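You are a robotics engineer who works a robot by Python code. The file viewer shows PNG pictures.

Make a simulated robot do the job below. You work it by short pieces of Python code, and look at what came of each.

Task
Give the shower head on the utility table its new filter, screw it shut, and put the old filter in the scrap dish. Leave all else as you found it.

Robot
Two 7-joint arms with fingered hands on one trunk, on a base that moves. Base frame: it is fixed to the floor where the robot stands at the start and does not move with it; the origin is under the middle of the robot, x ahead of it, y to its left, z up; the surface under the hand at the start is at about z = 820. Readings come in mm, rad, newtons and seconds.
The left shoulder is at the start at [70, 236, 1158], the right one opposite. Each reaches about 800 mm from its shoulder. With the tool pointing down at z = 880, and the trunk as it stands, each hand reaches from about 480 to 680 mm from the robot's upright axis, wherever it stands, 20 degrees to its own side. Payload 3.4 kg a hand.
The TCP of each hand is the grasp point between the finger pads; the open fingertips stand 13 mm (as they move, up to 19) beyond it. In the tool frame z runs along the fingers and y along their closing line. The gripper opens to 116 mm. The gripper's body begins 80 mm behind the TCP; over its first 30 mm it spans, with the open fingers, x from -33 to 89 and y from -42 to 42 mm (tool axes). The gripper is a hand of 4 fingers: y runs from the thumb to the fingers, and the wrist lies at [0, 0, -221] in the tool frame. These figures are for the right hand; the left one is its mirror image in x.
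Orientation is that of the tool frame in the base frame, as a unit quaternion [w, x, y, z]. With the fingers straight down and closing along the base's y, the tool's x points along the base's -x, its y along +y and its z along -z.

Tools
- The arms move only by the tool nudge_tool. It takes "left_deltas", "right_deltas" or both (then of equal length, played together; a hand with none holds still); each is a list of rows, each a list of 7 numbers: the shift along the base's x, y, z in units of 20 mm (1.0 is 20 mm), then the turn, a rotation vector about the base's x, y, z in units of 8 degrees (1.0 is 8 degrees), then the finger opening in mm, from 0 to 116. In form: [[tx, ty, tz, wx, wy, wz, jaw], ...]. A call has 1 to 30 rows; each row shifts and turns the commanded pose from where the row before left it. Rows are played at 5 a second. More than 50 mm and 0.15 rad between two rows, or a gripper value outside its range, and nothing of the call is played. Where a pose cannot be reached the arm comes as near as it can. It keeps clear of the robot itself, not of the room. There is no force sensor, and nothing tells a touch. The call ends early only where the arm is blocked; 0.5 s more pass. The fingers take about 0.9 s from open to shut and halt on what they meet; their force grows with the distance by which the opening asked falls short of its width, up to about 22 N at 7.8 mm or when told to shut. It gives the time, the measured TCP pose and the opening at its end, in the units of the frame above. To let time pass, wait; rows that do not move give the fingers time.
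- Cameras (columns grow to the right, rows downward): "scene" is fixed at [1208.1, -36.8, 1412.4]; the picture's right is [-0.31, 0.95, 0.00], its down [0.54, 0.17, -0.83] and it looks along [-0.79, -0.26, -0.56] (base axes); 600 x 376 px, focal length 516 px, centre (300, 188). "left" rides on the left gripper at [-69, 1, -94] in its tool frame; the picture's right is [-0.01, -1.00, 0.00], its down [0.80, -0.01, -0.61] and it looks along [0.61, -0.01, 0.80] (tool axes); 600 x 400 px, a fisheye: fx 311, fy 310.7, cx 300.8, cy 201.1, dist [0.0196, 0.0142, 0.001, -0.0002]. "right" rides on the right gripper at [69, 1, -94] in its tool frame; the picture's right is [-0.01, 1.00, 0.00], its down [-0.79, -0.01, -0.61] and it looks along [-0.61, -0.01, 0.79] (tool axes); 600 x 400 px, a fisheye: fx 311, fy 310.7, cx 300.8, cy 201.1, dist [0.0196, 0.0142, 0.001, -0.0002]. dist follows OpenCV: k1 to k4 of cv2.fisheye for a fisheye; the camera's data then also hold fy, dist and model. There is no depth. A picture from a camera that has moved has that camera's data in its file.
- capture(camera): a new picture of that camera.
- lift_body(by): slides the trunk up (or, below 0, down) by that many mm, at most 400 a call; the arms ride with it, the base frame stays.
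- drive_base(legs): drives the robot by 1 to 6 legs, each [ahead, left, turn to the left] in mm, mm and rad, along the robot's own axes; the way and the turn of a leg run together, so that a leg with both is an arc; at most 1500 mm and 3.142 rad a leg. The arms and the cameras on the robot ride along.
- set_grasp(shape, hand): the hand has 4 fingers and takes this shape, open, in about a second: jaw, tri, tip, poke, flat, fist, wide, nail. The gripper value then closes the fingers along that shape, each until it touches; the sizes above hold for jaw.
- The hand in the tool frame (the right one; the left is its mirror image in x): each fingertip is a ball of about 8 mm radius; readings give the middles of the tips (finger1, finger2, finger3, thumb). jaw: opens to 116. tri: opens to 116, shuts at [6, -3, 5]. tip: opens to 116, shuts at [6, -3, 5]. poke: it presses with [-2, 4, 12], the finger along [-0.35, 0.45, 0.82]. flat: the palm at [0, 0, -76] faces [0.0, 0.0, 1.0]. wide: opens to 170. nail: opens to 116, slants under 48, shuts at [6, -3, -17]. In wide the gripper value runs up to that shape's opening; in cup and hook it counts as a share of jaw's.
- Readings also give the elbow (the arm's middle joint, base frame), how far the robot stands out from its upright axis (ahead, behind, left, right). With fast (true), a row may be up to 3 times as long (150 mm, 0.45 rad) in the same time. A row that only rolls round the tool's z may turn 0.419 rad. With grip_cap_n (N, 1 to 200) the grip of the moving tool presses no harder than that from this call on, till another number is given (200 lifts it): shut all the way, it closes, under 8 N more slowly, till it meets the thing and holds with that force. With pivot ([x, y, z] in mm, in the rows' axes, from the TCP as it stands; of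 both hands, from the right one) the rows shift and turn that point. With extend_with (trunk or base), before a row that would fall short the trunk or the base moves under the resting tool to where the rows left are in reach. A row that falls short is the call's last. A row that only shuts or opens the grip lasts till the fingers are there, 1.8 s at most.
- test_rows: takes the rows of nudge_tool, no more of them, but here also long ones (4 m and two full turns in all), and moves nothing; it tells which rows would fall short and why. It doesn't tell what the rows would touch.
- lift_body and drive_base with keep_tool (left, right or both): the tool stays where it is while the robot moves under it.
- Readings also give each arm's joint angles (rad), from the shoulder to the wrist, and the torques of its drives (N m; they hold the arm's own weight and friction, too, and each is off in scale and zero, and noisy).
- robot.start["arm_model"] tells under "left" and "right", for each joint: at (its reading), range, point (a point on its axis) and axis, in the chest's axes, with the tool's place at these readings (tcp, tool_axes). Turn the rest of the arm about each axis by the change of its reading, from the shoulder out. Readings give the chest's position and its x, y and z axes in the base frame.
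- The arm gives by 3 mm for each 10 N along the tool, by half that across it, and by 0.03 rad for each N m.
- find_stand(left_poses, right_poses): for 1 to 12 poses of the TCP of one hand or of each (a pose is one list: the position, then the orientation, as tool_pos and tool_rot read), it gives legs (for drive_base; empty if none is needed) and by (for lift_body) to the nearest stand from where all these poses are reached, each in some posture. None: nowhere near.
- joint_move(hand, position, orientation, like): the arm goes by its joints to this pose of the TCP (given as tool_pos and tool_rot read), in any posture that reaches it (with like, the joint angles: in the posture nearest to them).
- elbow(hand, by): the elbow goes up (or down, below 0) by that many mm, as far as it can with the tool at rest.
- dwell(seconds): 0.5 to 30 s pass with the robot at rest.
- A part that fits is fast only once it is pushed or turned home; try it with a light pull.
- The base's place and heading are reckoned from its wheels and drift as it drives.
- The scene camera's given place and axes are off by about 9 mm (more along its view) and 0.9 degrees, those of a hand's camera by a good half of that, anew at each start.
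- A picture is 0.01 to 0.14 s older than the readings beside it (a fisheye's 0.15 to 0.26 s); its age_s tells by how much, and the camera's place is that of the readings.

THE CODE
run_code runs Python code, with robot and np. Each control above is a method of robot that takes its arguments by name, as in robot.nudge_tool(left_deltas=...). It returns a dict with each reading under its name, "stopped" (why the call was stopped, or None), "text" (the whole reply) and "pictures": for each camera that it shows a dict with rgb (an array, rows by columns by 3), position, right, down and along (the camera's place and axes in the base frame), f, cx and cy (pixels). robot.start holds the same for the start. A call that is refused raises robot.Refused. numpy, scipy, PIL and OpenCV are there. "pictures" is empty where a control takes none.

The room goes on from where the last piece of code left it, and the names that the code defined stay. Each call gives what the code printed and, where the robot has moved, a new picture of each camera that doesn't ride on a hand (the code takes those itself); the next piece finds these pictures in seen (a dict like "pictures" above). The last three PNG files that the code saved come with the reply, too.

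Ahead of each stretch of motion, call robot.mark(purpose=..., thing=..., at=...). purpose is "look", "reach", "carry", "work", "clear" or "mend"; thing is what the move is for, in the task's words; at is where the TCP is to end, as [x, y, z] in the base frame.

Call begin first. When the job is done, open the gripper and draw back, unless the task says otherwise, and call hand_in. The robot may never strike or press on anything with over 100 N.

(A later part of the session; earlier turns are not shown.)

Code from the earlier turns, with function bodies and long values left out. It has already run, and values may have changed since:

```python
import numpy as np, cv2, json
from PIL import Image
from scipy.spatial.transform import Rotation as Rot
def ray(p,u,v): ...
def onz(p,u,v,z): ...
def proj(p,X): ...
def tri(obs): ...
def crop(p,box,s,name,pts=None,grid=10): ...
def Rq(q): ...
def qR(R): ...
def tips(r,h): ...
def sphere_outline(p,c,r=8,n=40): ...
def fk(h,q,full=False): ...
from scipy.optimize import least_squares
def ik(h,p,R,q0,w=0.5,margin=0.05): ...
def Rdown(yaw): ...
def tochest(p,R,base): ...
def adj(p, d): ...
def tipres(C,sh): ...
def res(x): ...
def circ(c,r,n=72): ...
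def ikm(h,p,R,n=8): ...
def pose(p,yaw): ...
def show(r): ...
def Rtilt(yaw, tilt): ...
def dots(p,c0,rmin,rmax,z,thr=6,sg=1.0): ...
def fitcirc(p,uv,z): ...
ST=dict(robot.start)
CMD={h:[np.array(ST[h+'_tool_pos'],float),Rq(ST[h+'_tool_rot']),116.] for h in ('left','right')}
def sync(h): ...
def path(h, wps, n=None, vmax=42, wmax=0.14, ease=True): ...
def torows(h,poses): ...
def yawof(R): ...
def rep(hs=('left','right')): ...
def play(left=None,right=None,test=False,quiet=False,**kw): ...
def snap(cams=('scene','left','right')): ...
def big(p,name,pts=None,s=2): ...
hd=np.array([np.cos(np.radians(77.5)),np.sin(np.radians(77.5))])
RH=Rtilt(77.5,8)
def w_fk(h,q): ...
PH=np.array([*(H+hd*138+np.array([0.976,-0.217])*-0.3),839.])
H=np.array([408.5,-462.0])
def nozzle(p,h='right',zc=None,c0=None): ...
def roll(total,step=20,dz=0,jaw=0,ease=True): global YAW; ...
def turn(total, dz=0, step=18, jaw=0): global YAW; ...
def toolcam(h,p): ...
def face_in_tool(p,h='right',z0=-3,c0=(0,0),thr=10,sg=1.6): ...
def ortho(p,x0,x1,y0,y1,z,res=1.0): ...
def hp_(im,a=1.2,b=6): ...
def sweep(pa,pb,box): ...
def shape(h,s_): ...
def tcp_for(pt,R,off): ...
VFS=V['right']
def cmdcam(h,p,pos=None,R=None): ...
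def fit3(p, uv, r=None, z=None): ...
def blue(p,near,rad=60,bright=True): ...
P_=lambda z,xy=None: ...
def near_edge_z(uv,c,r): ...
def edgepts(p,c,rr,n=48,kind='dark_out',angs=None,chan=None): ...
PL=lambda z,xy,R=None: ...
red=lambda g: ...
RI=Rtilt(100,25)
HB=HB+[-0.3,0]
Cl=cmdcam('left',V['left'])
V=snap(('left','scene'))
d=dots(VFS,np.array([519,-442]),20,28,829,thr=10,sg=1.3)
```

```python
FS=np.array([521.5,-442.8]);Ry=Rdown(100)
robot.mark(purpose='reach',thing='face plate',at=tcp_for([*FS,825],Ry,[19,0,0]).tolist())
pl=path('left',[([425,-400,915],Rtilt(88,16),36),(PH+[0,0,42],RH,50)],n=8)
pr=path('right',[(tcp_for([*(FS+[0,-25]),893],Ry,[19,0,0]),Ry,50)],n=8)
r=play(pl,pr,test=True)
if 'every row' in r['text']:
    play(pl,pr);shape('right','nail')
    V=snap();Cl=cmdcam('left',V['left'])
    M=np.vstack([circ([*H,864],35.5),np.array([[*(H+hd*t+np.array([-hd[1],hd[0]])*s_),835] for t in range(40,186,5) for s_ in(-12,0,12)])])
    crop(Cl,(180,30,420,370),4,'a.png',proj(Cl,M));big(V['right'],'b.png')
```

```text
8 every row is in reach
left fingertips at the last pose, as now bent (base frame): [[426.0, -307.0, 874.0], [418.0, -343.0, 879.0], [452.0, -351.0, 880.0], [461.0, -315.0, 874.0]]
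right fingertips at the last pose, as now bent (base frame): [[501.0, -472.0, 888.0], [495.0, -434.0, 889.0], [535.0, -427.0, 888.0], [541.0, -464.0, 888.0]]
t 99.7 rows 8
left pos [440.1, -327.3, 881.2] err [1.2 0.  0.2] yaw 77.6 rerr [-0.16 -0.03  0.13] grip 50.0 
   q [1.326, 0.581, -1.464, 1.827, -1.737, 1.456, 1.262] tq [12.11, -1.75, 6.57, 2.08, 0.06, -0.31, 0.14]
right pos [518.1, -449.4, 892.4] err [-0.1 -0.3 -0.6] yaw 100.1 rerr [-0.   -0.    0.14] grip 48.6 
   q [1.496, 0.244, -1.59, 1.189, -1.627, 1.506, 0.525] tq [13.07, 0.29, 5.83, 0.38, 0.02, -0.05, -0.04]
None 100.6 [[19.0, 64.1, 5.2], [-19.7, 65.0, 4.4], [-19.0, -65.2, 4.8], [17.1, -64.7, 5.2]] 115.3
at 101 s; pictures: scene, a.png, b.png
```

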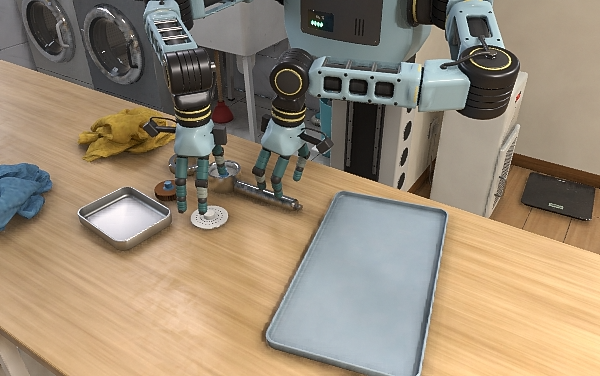

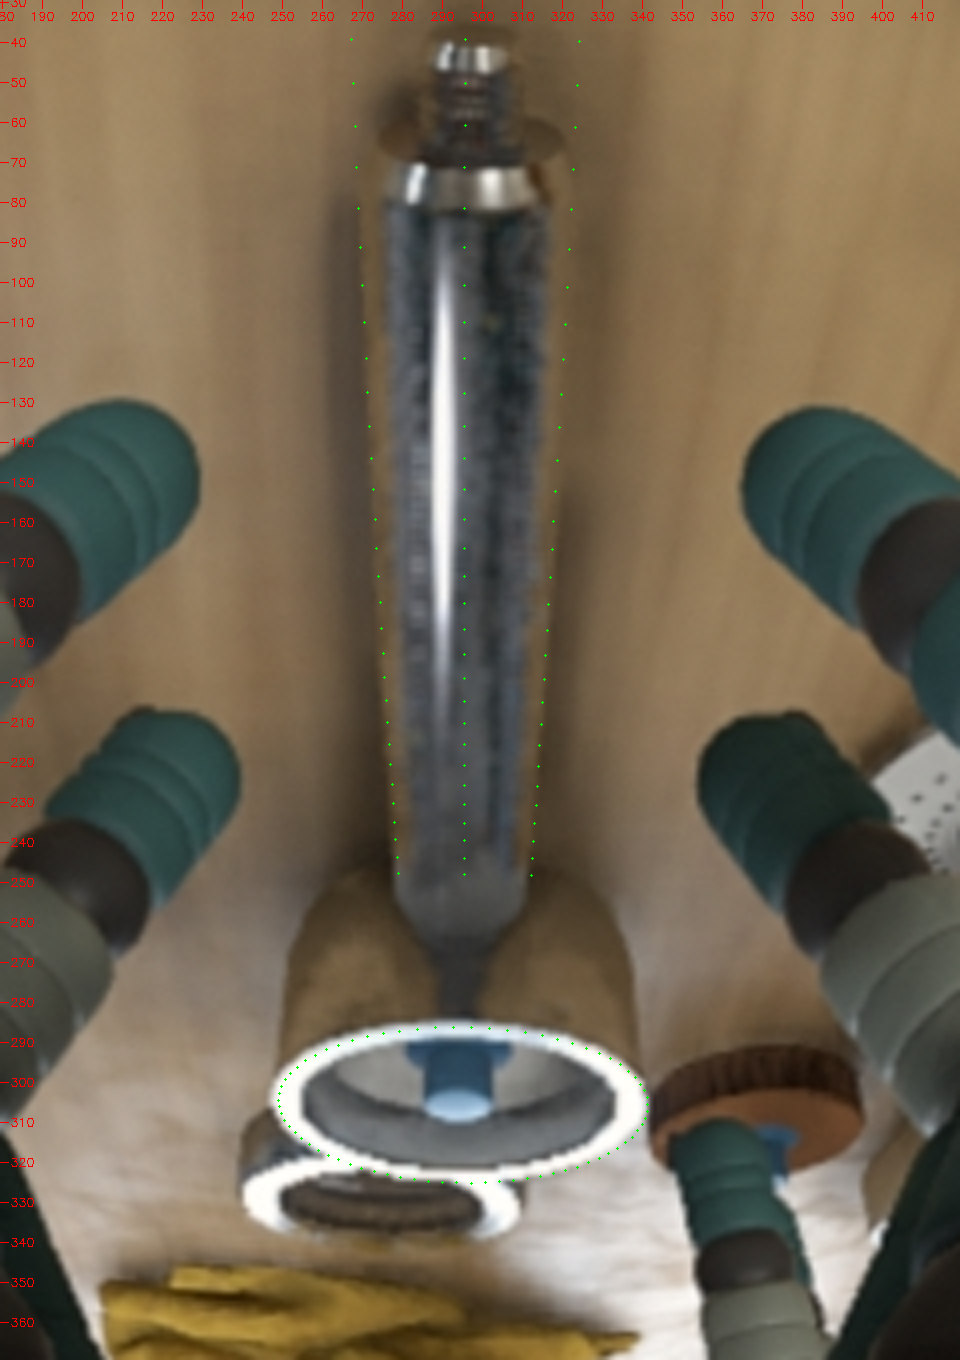

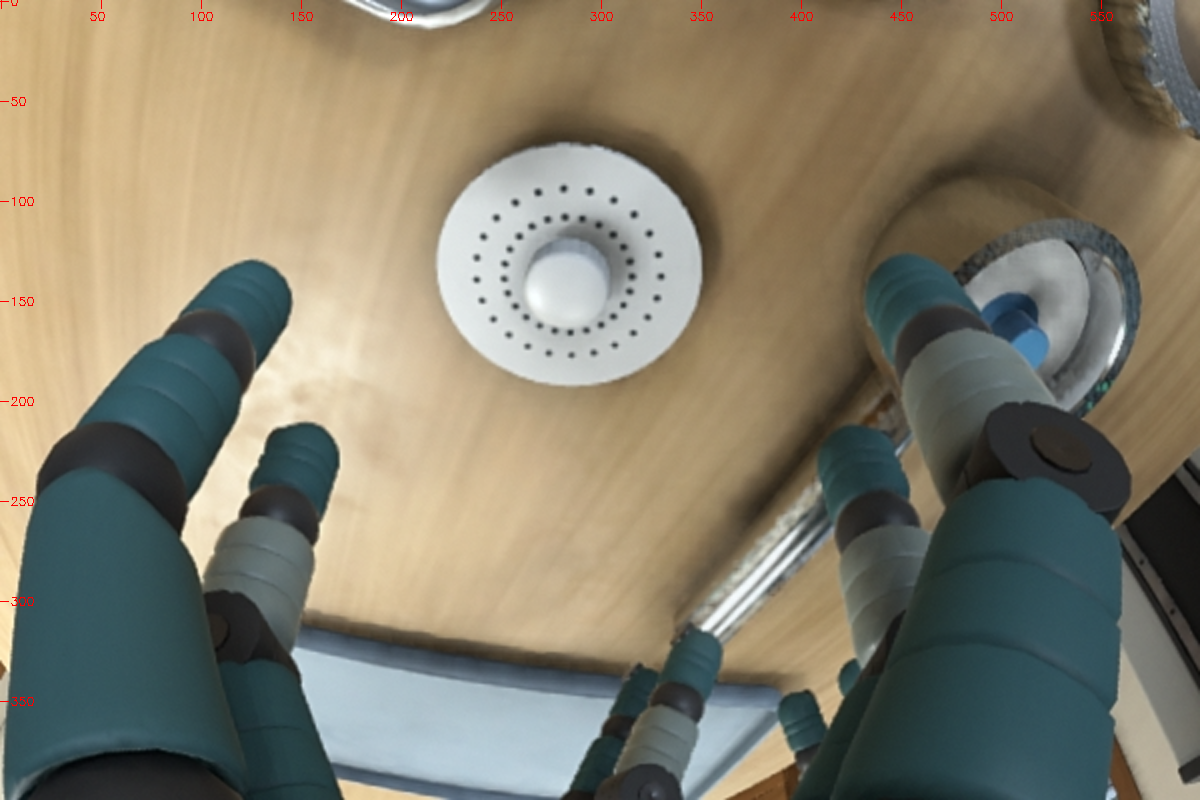

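```python
Cr=cmdcam('right',V['right']);d=dots(Cr,FS,20.5,28,832,sg=1.1)
for z in (830,832,834): print(z,len(d),fitcirc(Cr,d,z)[:2])
PH=PH+[-0.4,0.1,0]
pl=path('left',[(PH,RH,44)],n=6)
pr=[(CMD['right'][0]+(tcp_for([*FS,864],Ry,[19,0.7,0])-CMD['right'][0])*t,Ry,j) for t,j in zip((.1,.3,.55,.78,.93,1),(95,75,55,40,32,32))]
play(pl,pr,quiet=True)
play(left=[(PH,RH,0)],grip_cap_n=200);print(ST['left_fingertips'],ST['right_fingertips'],ST['right_grip_width']);rep(['right'])
V=snap();VL1=V['left'];big(V['right'],'a.png');big(V['left'],'b.png');crop(V['scene'],(170,150,260,240),11,'c.png')
print(face_in_tool(V['right'],z0=32,c0=(-19,0),sg=1.3))
```

```text
830 24 (array([ 520.60869981, -442.03756802,   24.21851621]), np.float64(0.08956829530946564))
832 24 (array([ 520.64240273, -443.00510453,   23.88834452]), np.float64(0.08833663776739797))
834 24 (array([ 520.67610578, -443.97264075,   23.55817298]), np.float64(0.08710539306687792))
t 104.5 rows 1
left pos [439.4, -327.0, 840.5] err [0.9 0.2 1.5] yaw 77.6 rerr [-0.23  0.06  0.12] grip 20.4 
   q [1.267, 0.571, -1.527, 1.785, -1.805, 1.368, 1.243] tq [11.43, -2.21, 6.57, 2.66, 0.19, -0.31, 0.01]
[[-19.8, 19.2, 4.0], [19.1, 17.5, 4.0], [19.1, -15.3, 3.9], [-18.0, -16.0, 4.3]] [[18.8, 24.8, -16.1], [-18.7, 23.6, -16.8], [-19.0, -23.5, -16.4], [18.7, -23.8, -18.1]] 31.8
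right pos [518.9, -423.8, 863.7] err [ 0.   0.2 -0.3] yaw 100.1 rerr [ 0.01 -0.16  0.07] grip 31.8 
   q [1.443, 0.166, -1.618, 1.124, -1.656, 1.452, 0.546] tq [12.39, -0.45, 5.56, -0.01, -0.05, -0.03, -0.06]
(array([18.20105937,  1.50159454, 33.19350067]), 24)
at 104 s; pictures: scene, a.png, b.png, c.png
```

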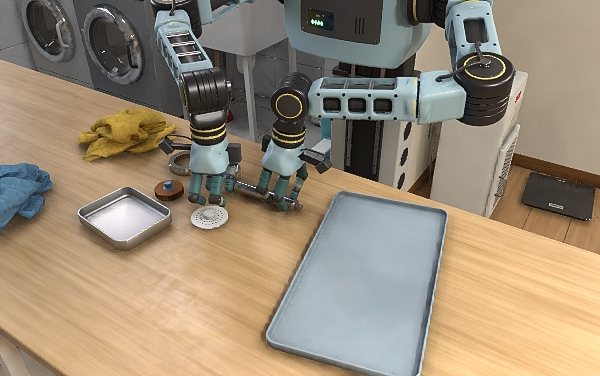

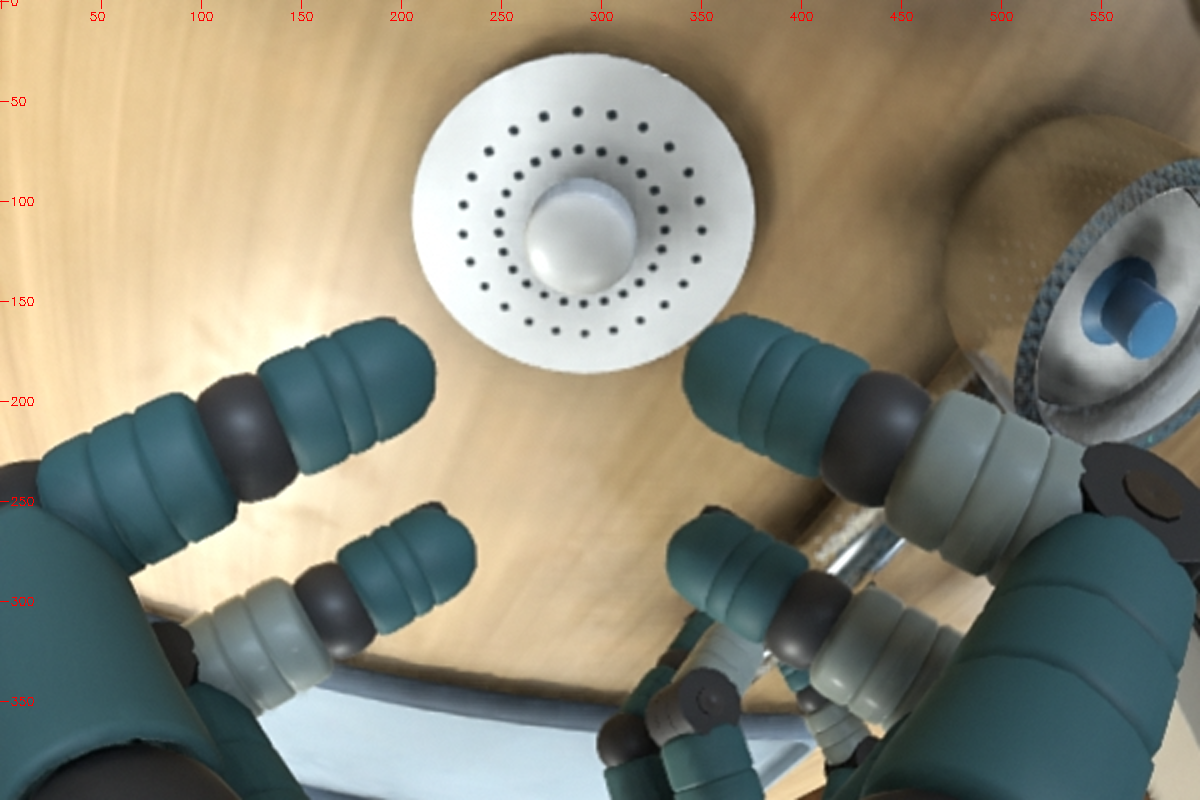

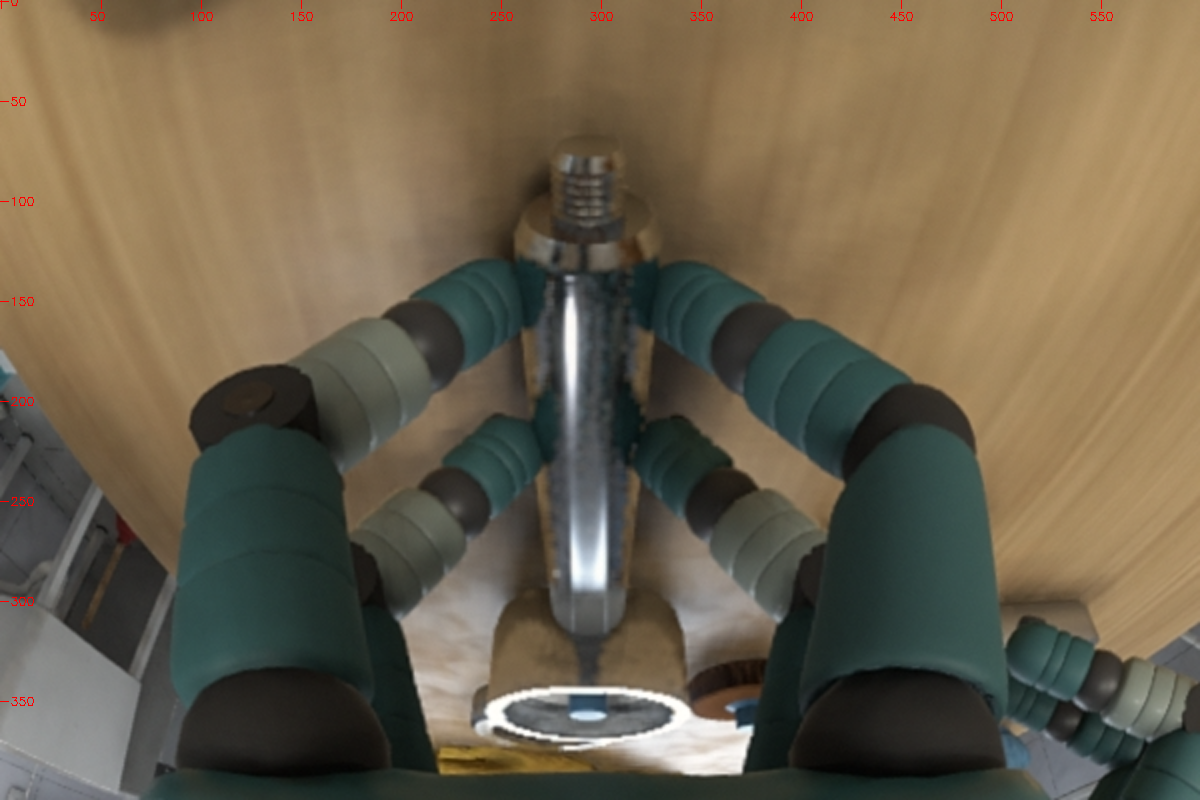

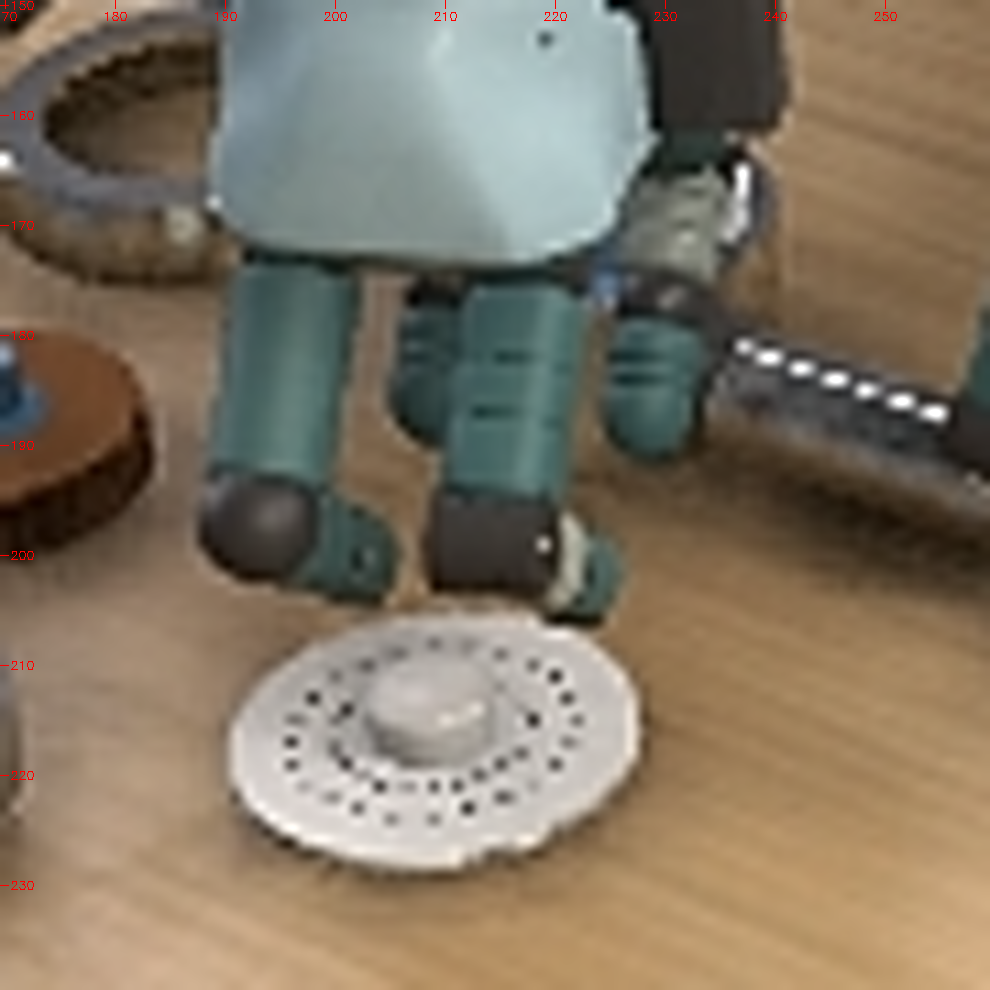

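```python
t=toolcam('right',V['right'])
def onx(u,v,x):
    d=ray(t,u,v);return (t['position']+d*(x-t['position'][0])/d[0]).round(1)
print('knuckle',onx(577,246,29),'mid joint',onx(437,218,19),'tip',onx(370,187,19),onx(189,188,19))
tl=toolcam('left',V['left']);d=ray(tl,123,198);kl=tl['position']+d*(-29-tl['position'][0])/d[0];print('left knuckle',kl)
K=onx(577,246,29);
for yaw in (80,85,90,95,100):
    R=Rdown(yaw);p=tcp_for([*FS,823],R,[19,0,0]);k1=p+R.apply([19,K[1],K[2]]);k2=p+R.apply([-19,K[1],K[2]])
    kl3=PH+RH.apply([19,-kl[1],kl[2]])
    print(yaw,k1.round(),k2.round(),'to rim',np.hypot(np.linalg.norm(k1[:2]-H)-35.5,k1[2]-864).round(1),np.hypot(np.linalg.norm(k2[:2]-H)-35.5,k2[2]-864).round(1),'to left knuckle',np.linalg.norm(k2-kl3).round())
```

```text
knuckle [ 29.   60.  -52.8] mid joint [ 19.   37.8 -31.5] tip [ 19.   23.6 -18.8] [ 19.  -23.8 -18.8]
left knuckle [-29.          42.41062358 -41.37736408]
80 [ 462. -432.  876.] [ 469. -395.  876.] to rim 28.6 56.1 to left knuckle 47.0
85 [ 462. -438.  876.] [ 465. -400.  876.] to rim 25.9 50.0 to left knuckle 52.0
90 [ 462. -443.  876.] [ 462. -405.  876.] to rim 24.0 44.1 to left knuckle 58.0
95 [ 462. -448.  876.] [ 458. -410.  876.] to rim 22.8 38.3 to left knuckle 64.0
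100 [ 462. -453.  876.] [ 456. -416.  876.] to rim 22.5 32.8 to left knuckle 70.0
at 104 s; pictures: none, as the robot has not moved
```

```python
PP=CMD['right'][0]+Ry.apply([-0.8,1.0,0]);PP[2]=823.0
play(right=[(PP+[0,0,z],Ry,32) for z in (35,22,10,3,0)]);print(ST['right_fingertips'])
V=snap(('right','left'));print(face_in_tool(V['right'],z0=-8,c0=(-19,0),sg=1.8));a=crop(V['right'],(140,30,430,260),3,'a.png')
crop(V['left'],(470,230,600,380),6,'c.png')
```

```text
t 105.9 rows 5
right pos [517.3, -422.5, 823.6] err [-0.5  0.9  0.6] yaw 100.1 rerr [-0.   -0.    0.14] grip 31.6 
   q [1.379, 0.14, -1.651, 1.07, -1.691, 1.384, 0.527] tq [12.11, -0.7, 5.21, 0.5, -0.08, -0.12, -0.05]
[[18.8, 24.8, -16.1], [-18.7, 23.6, -16.8], [-19.0, -23.5, -16.4], [18.7, -23.8, -18.1]]
(array([19.40468394,  0.29034728, -5.03942352]), 21)
at 106 s; pictures: scene, a.png, c.png
```

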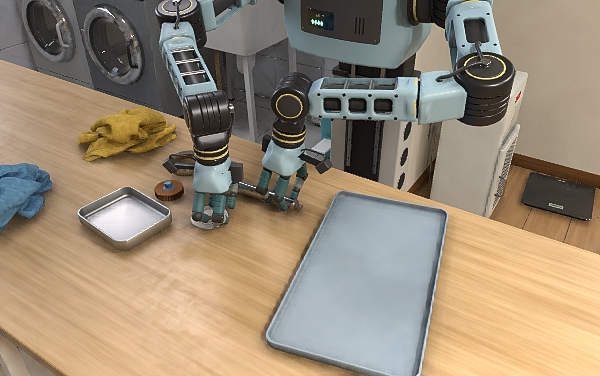

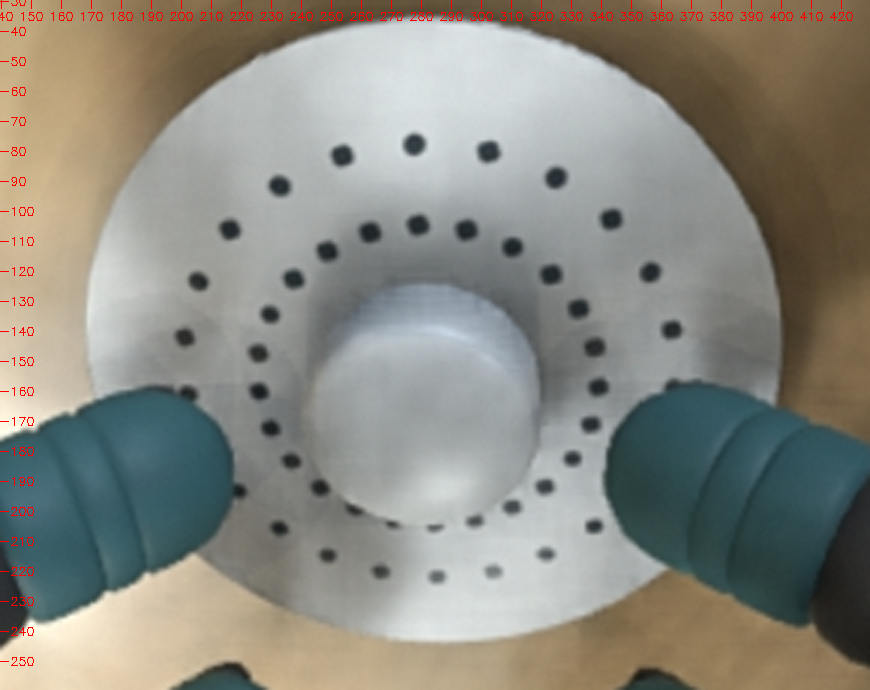

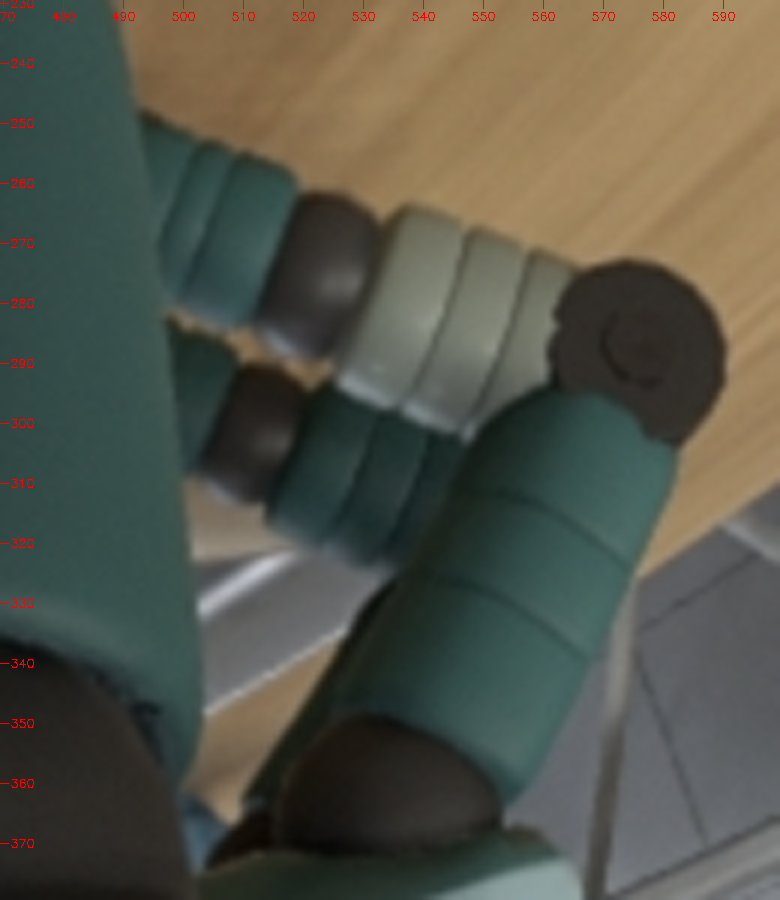

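```python
V=snap(('right',));print(face_in_tool(V['right'],z0=-6,c0=(-19,0),sg=1.8))
PP[2]=819.8
play(right=[(PP,Ry,32)]);print(ST['right_fingertips'])
V=snap(('right','left'));print(face_in_tool(V['right'],z0=-8,c0=(-19,0),sg=1.8));a=crop(V['right'],(140,30,430,260),3,'a.png')
```

```text
(array([19.40647119,  0.29022826, -5.04028987]), 21)
t 106.5 rows 1
right pos [518.7, -422.5, 819.6] err [ 0.9  0.9 -0.2] yaw 100.1 rerr [ 0.01 -0.16  0.14] grip 31.6 
   q [1.372, 0.136, -1.653, 1.063, -1.693, 1.377, 0.524] tq [12.12, -0.78, 5.1, 0.0, -0.09, -0.1, 0.04]
[[18.8, 24.8, -16.1], [-18.7, 23.6, -16.8], [-19.0, -23.5, -16.4], [18.7, -23.8, -18.1]]
(array([19.52433727,  0.52599346, -8.47109652]), 21)
at 107 s; pictures: scene, a.png
```

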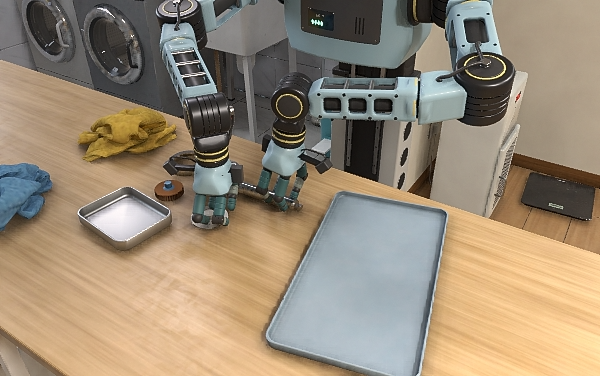

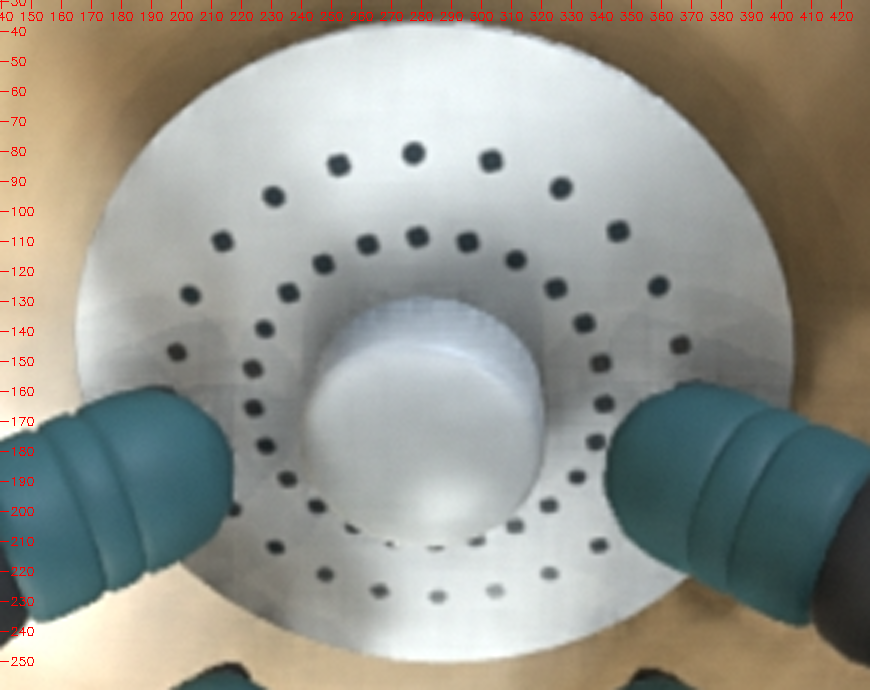

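```python
PP=PP+Ry.apply([0.4,0,0]);PP[2]=817.3
play(right=[(PP,Ry,32)]);print(ST['right_fingertips'])
V=snap(('right','left'));print(face_in_tool(V['right'],z0=-10,c0=(-19,0),sg=1.8));a=crop(V['right'],(140,30,430,260),3,'a.png')
```

```text
t 107.3 rows 1
right pos [517.2, -424.3, 817.7] err [-0.6 -0.6  0.4] yaw 100.1 rerr [ 0.01 -0.16  0.07] grip 31.6 
   q [1.37, 0.136, -1.655, 1.063, -1.696, 1.375, 0.525] tq [10.97, -0.78, 4.06, 0.0, -0.04, -0.12, -0.08]
[[18.8, 22.6, -17.7], [-18.7, 23.6, -16.8], [-19.0, -23.5, -16.4], [18.7, -23.8, -18.1]]
(array([ 19.4188256 ,  -0.157022  , -11.16455574]), 22)
at 107 s; pictures: scene, a.png
```

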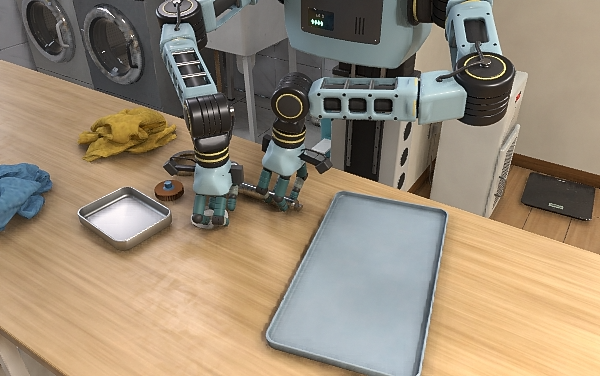

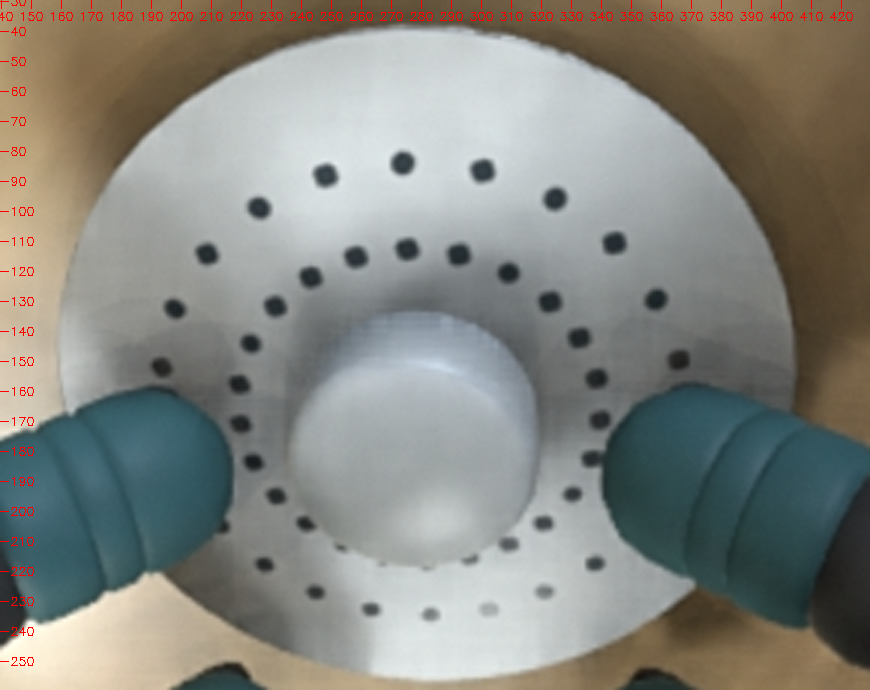

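```python
play(right=[(PP,Ry,0)],grip_cap_n=5);print(ST['right_fingertips'])
V=snap(('right',));print(face_in_tool(V['right'],z0=-10,c0=(-19,0),sg=1.8));a=crop(V['right'],(140,30,430,260),3,'a.png')
robot.mark(purpose='carry',thing='face plate',at=tcp_for([*H,857],Ry,[19.4,0,0]).tolist())
play(right=[(PP+[0,0,z],Ry,0) for z in (3,9)]);print(ST['right_fingertips'])
V=snap(('right','left'));print(face_in_tool(V['right'],z0=-10,c0=(-19,0),sg=1.8));b=crop(V['right'],(140,30,430,260),3,'a.png');Image.fromarray(np.hstack([a,b])).save('a.png')
```

```text
t 108.2 rows 1
right pos [517.5, -424.3, 818.0] err [-0.3 -0.6  0.7] yaw 100.1 rerr [ 0.01 -0.16  0.14] grip 15.4 
   q [1.372, 0.134, -1.655, 1.061, -1.696, 1.375, 0.525] tq [10.48, -0.25, 4.13, 0.77, 0.16, 0.04, 0.01]
[[18.4, 16.6, -17.2], [-19.2, 15.4, -17.8], [-19.1, -14.3, -17.4], [18.9, -15.9, -17.3]]
(array([ 19.46457248,   0.52411649, -11.52692125]), 19)
t 109.2 rows 2
right pos [519.2, -424.0, 826.1] err [ 1.4 -0.3 -0.2] yaw 100.1 rerr [ 0.01 -0.16  0.07] grip 6.0 
   q [1.384, 0.143, -1.648, 1.075, -1.688, 1.389, 0.529] tq [11.91, -1.07, 5.1, 0.19, -0.05, -0.05, -0.06]
[[19.1, 13.9, -18.0], [-18.9, 5.6, -17.4], [-18.9, -7.0, -15.5], [19.3, -12.7, -16.3]]
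(array([21.56387267,  0.44450744, -9.72317438]), 7)
at 109 s; pictures: scene, a.png
```

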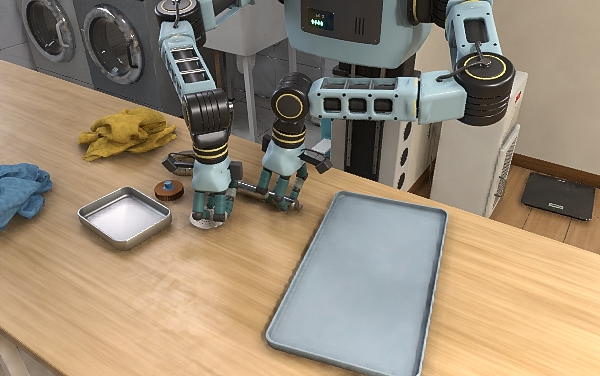

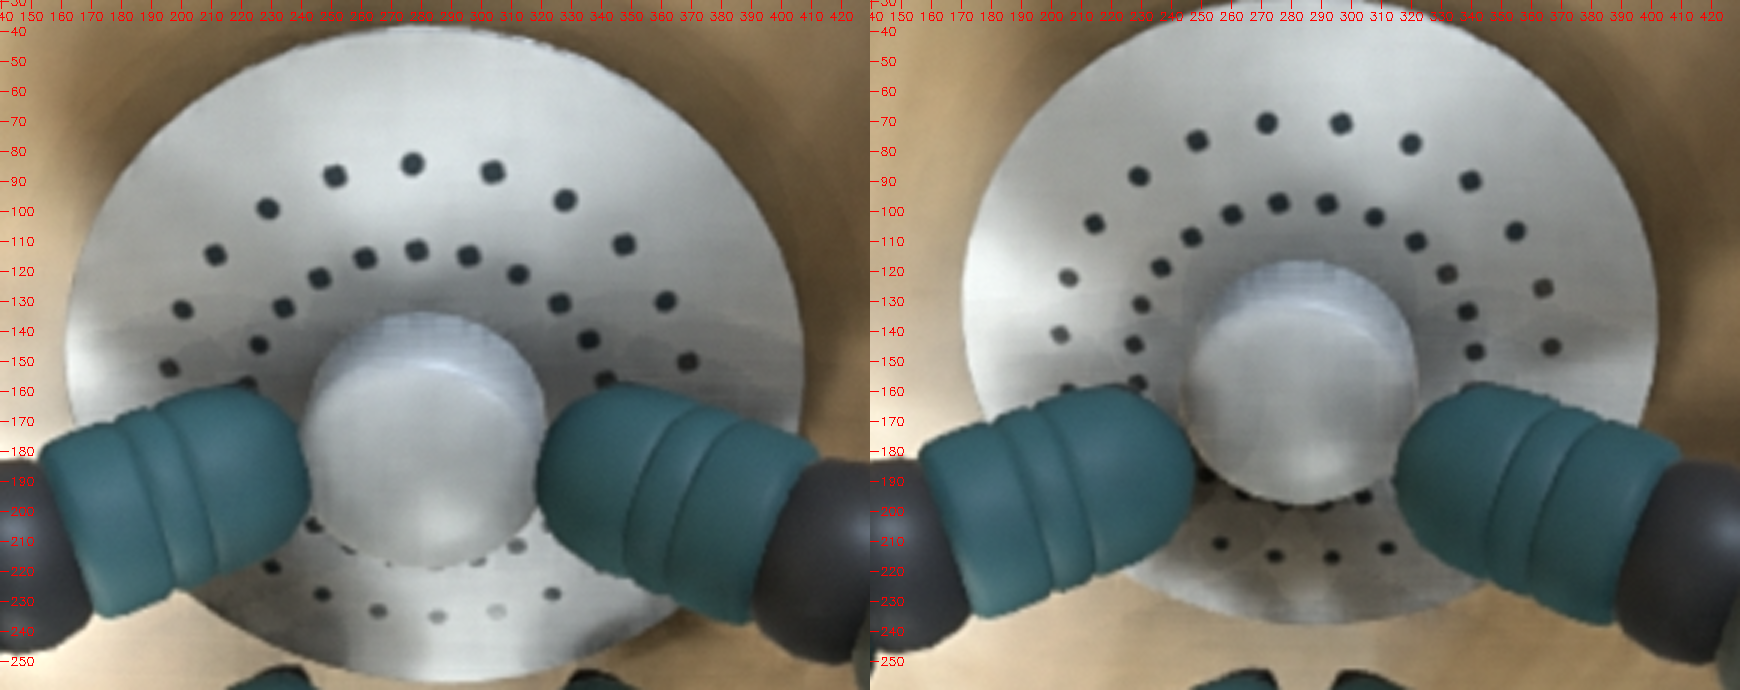

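```python
V=snap();print(face_in_tool(V['right'],z0=-5,c0=(-21,0),sg=1.8))
crop(V['right'],(140,10,430,260),4,'a.png');crop(V['scene'],(180,185,240,240),16,'c.png')
t=toolcam('right',V['right']);F=np.diag([-1,1,-1.])
for k in('position','right','down','along'): t[k]=F@t[k]
for z in (3,5,7): 
    d=dots(t,np.array([-21,0]),20,29,z,thr=10,sg=1.8);print(z,len(d),fitcirc(t,d,z)[:2])
```

```text
(array([21.179794  ,  0.89280373, -3.93720493]), 17)
3 24 (array([-20.61288908,   0.83805599,  24.4173835 ]), np.float64(3.8559039548482303))
5 26 (array([-21.46787672,   1.02166624,  23.99011592]), np.float64(4.533941777637402))
7 27 (array([-22.29137497,   1.13445529,  23.56750105]), np.float64(6.354581946289304))
at 109 s; pictures: a.png, c.png
```

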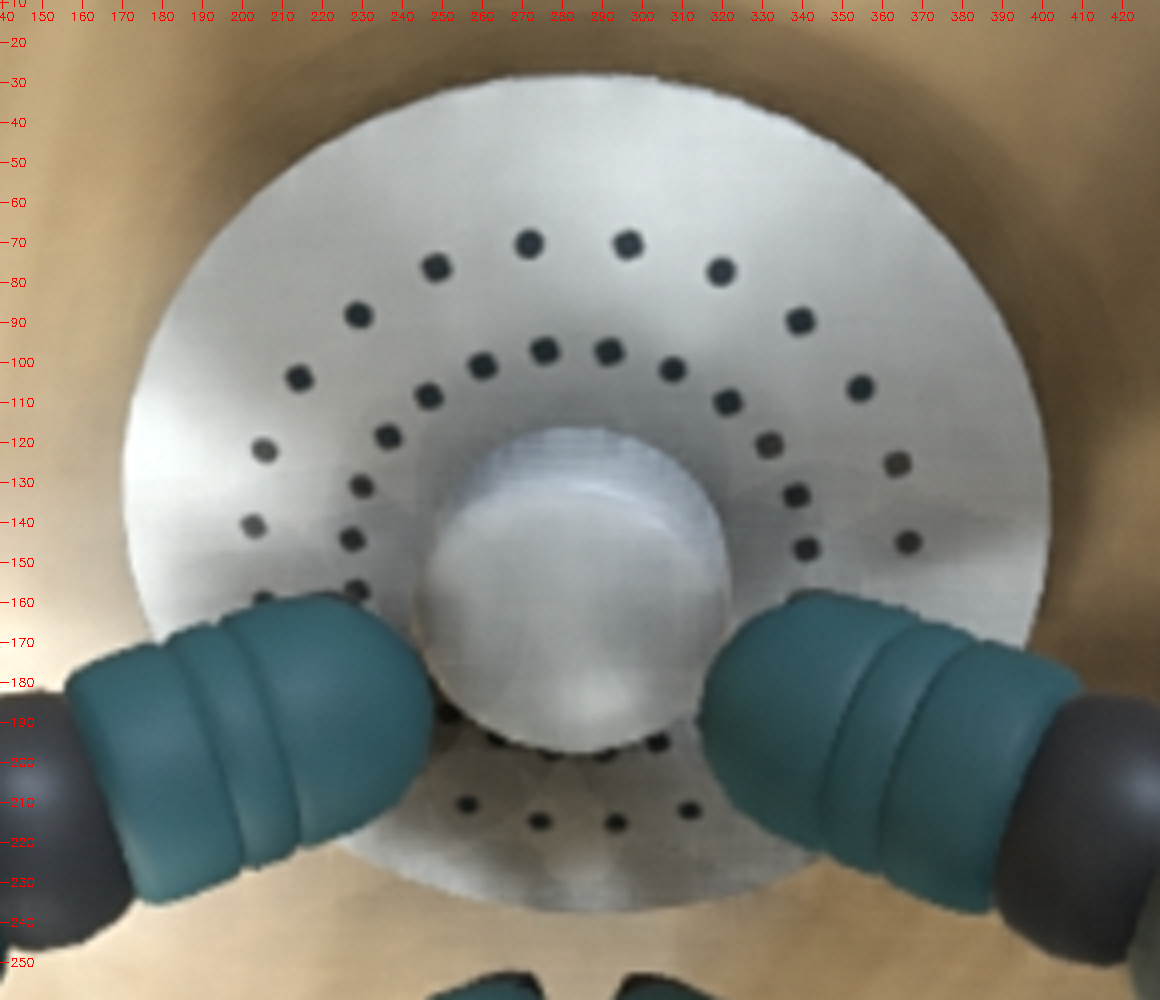

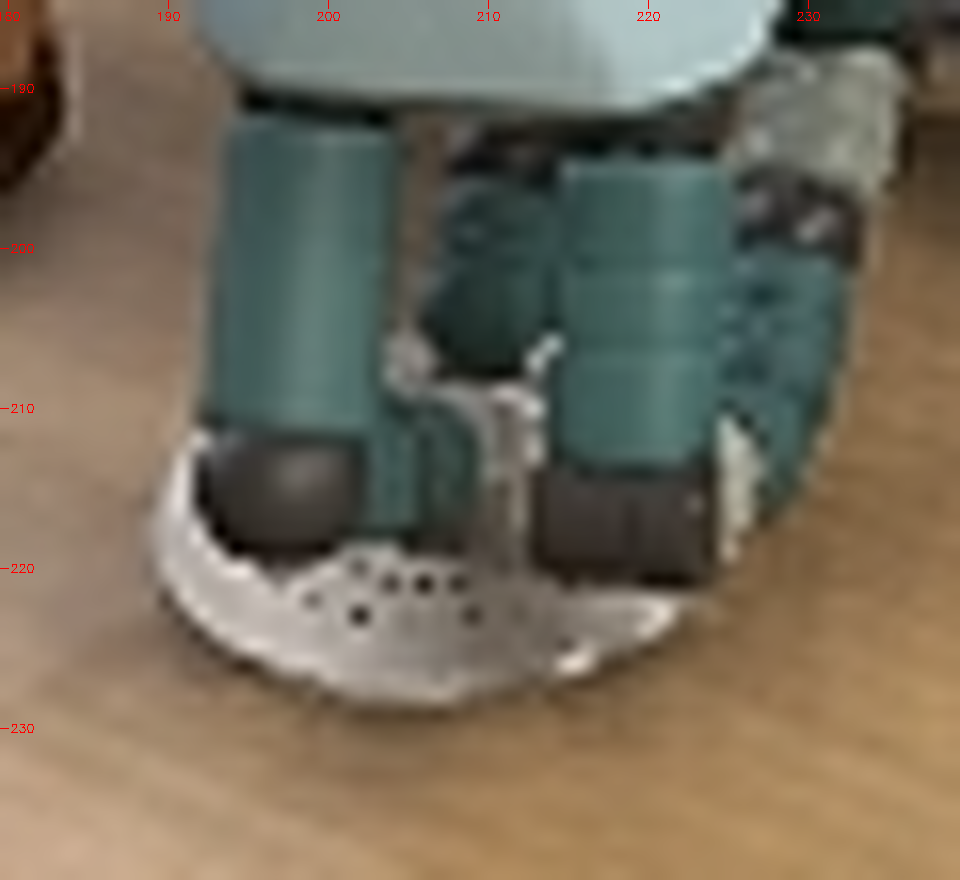

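```python
def plate_pose(p,z0=-4,c0=(-21,0),sg=1.8):
    t=toolcam('right',p);F=np.diag([-1,1,-1.])
    for k in('position','right','down','along'): t[k]=F@t[k]
    z=-z0;d=dots(t,np.array(c0),21,27.5,z,thr=14,sg=sg)
    g=cv2.cvtColor(p['rgb'],cv2.COLOR_RGB2GRAY).astype(float)
    # keep dots that have bright plate all round them
    d=np.array([q for q in d if min(g[int(q[1]+a),int(q[0]+b)] for a,b in((6,0),(-6,0),(0,7),(0,-7)))>g[int(round(q[1])),int(round(q[0]))]+12])
    def f(x):
        n=Rot.from_rotvec([x[3],x[4],0]).apply([0,0,1.]);out=[]
        for u,v in d:
            r_=ray(t,u,v);X=t['position']+r_*((x[:3]-t['position'])@n)/(r_@n);out.append(np.linalg.norm(X-x[:3])-24.1)
        return np.r_[out,x[3:]*1.0]
    s=least_squares(f,[*c0,z,0,0],loss='soft_l1',f_scale=0.2)
    return (F@s.x[:3]).round(2),np.degrees(s.x[3:]).round(1),len(d),np.round(d[np.argsort(d[:,1])[:2]],1).tolist()
print(plate_pose(V['right']))
play(right=[(PP+[0,0,z],Ry,0) for z in (13,17)]);print(ST['right_fingertips'])
V=snap(('right',));print(plate_pose(V['right']))
r=robot.dwell(seconds=1.5);ST.update({k:v for k,v in r.items() if k!='pictures'});print(ST['right_fingertips'])
V=snap();print(plate_pose(V['right']))
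crop(V['right'],(140,10,430,260),4,'a.png');crop(V['scene'],(180,185,240,240),16,'c.png')
```

```text
(array([21.17,  0.89, -3.88]), array([-0.6, -0.2]), 18, [[271.9, 70.5], [296.7, 70.7]])
t 110.2 rows 2
right pos [518.8, -424.3, 833.1] err [ 1.  -0.6 -1.2] yaw 100.1 rerr [ 0.18 -0.15  0.07] grip 4.5 
   q [1.396, 0.15, -1.642, 1.093, -1.682, 1.401, 0.536] tq [12.73, -0.86, 5.7, 0.07, 0.03, -0.06, -0.09]
[[19.2, 13.9, -16.9], [-18.9, 5.6, -17.4], [-19.1, -6.2, -16.5], [19.3, -12.7, -16.3]]
(array([21.08,  0.98, -3.46]), array([-0.7, -0.2]), 17, [[273.3, 70.5], [298.0, 70.8]])
[[19.2, 13.9, -16.9], [-18.9, 5.6, -17.4], [-19.1, -6.2, -16.5], [19.3, -12.7, -16.3]]
(array([21.08,  1.  , -3.45]), array([-0.7, -0.2]), 17, [[273.3, 70.5], [298.0, 70.8]])
at 112 s; pictures: scene, a.png, c.png
```

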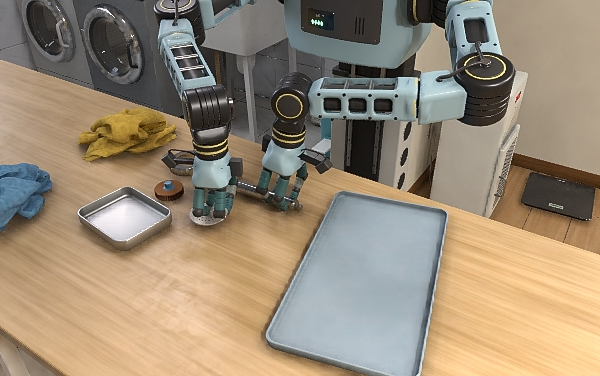

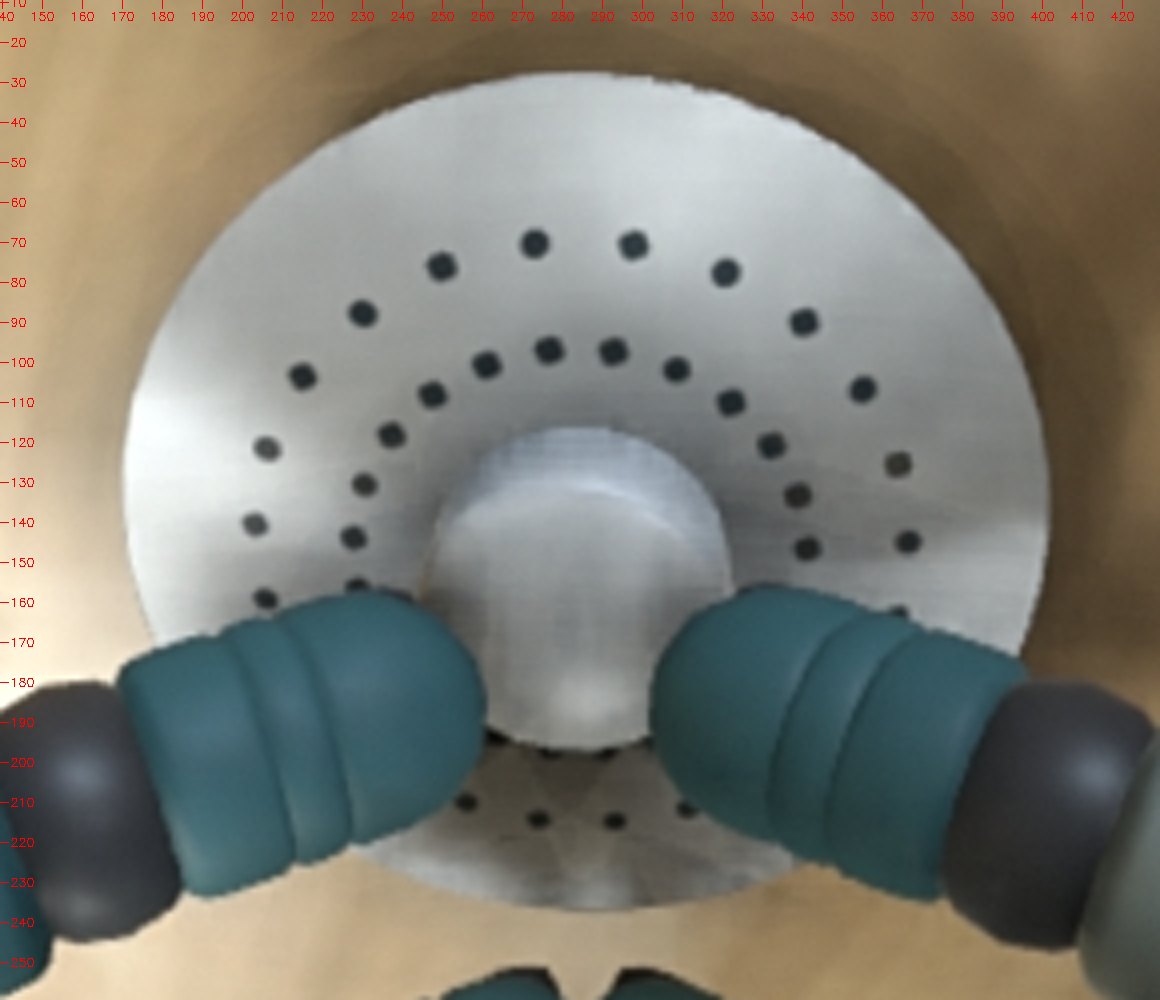

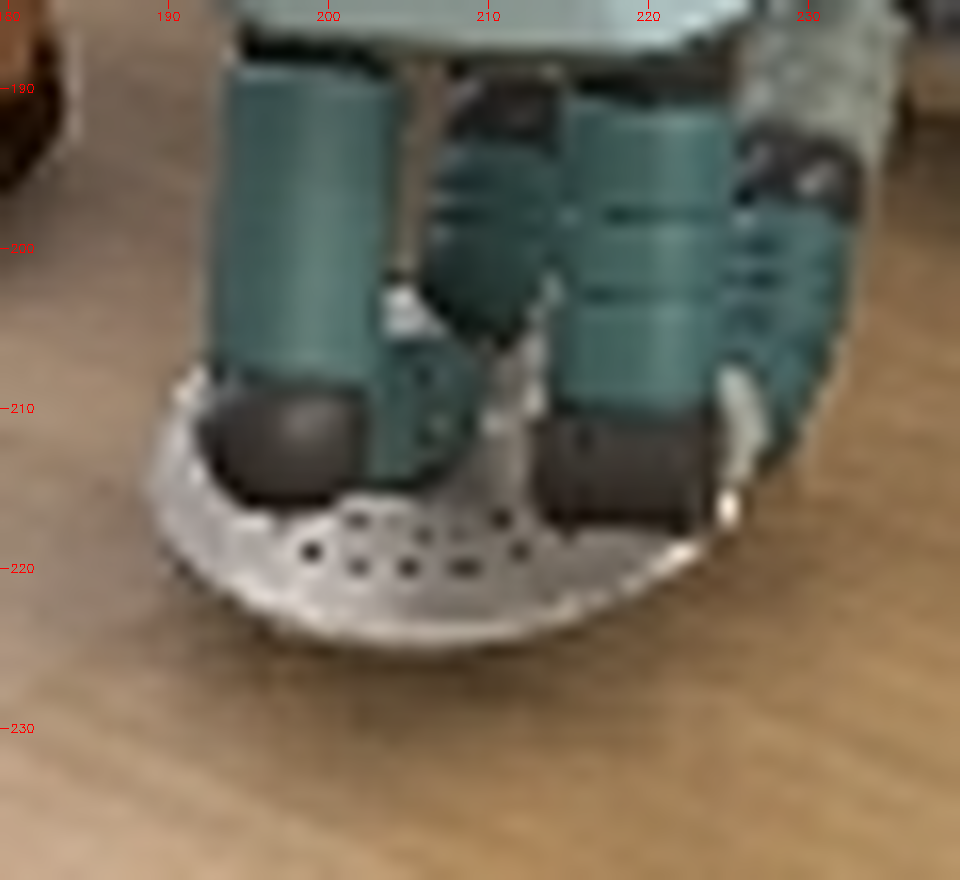

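```python
OP=np.array([21.1,1.0,0]);HF=np.array([407.3,-462.3])
T=lambda xy,z:tcp_for([*xy,z],Ry,OP)
xy0=(CMD['right'][0]+Ry.apply(OP))[:2]
ps=[]
for t_,z in ((0,841),(0,849),(0.01,857),(0.04,865),(0.1,872),(0.2,877),(0.34,879),(0.5,879.5),(0.66,879.5),(0.8,879),(0.91,878),(0.975,877),(1,876)):
    ps.append((T(xy0+(HF-xy0)*t_,z),Ry,0))
play(right=ps);print(ST['right_fingertips'])
V=snap();
try: print(plate_pose(V['right']))
except Exception as ex: print(ex)
crop(V['right'],(140,0,430,260),4,'a.png');crop(V['left'],(230,320,360,390),10,'b.png');crop(V['scene'],(190,130,260,200),14,'c.png')
```

```text
t 114.8 rows 13
right pos [405.1, -440.9, 874.3] err [ 0.5  0.4 -1.7] yaw 100.1 rerr [-0.   -0.    0.07] grip 4.1 
   q [1.457, 0.52, -1.632, 1.803, -1.696, 1.478, 0.869] tq [10.59, -0.58, 6.31, 0.15, 0.01, 0.02, -0.08]
[[19.5, 12.8, -17.4], [-18.9, 5.6, -17.4], [-19.1, -6.2, -16.5], [19.3, -12.7, -16.3]]
(array([21.09,  0.92, -3.29]), array([ 4.5, -0. ]), 17, [[273.8, 70.1], [298.3, 71.1]])
at 115 s; pictures: scene, a.png, b.png, c.png
```

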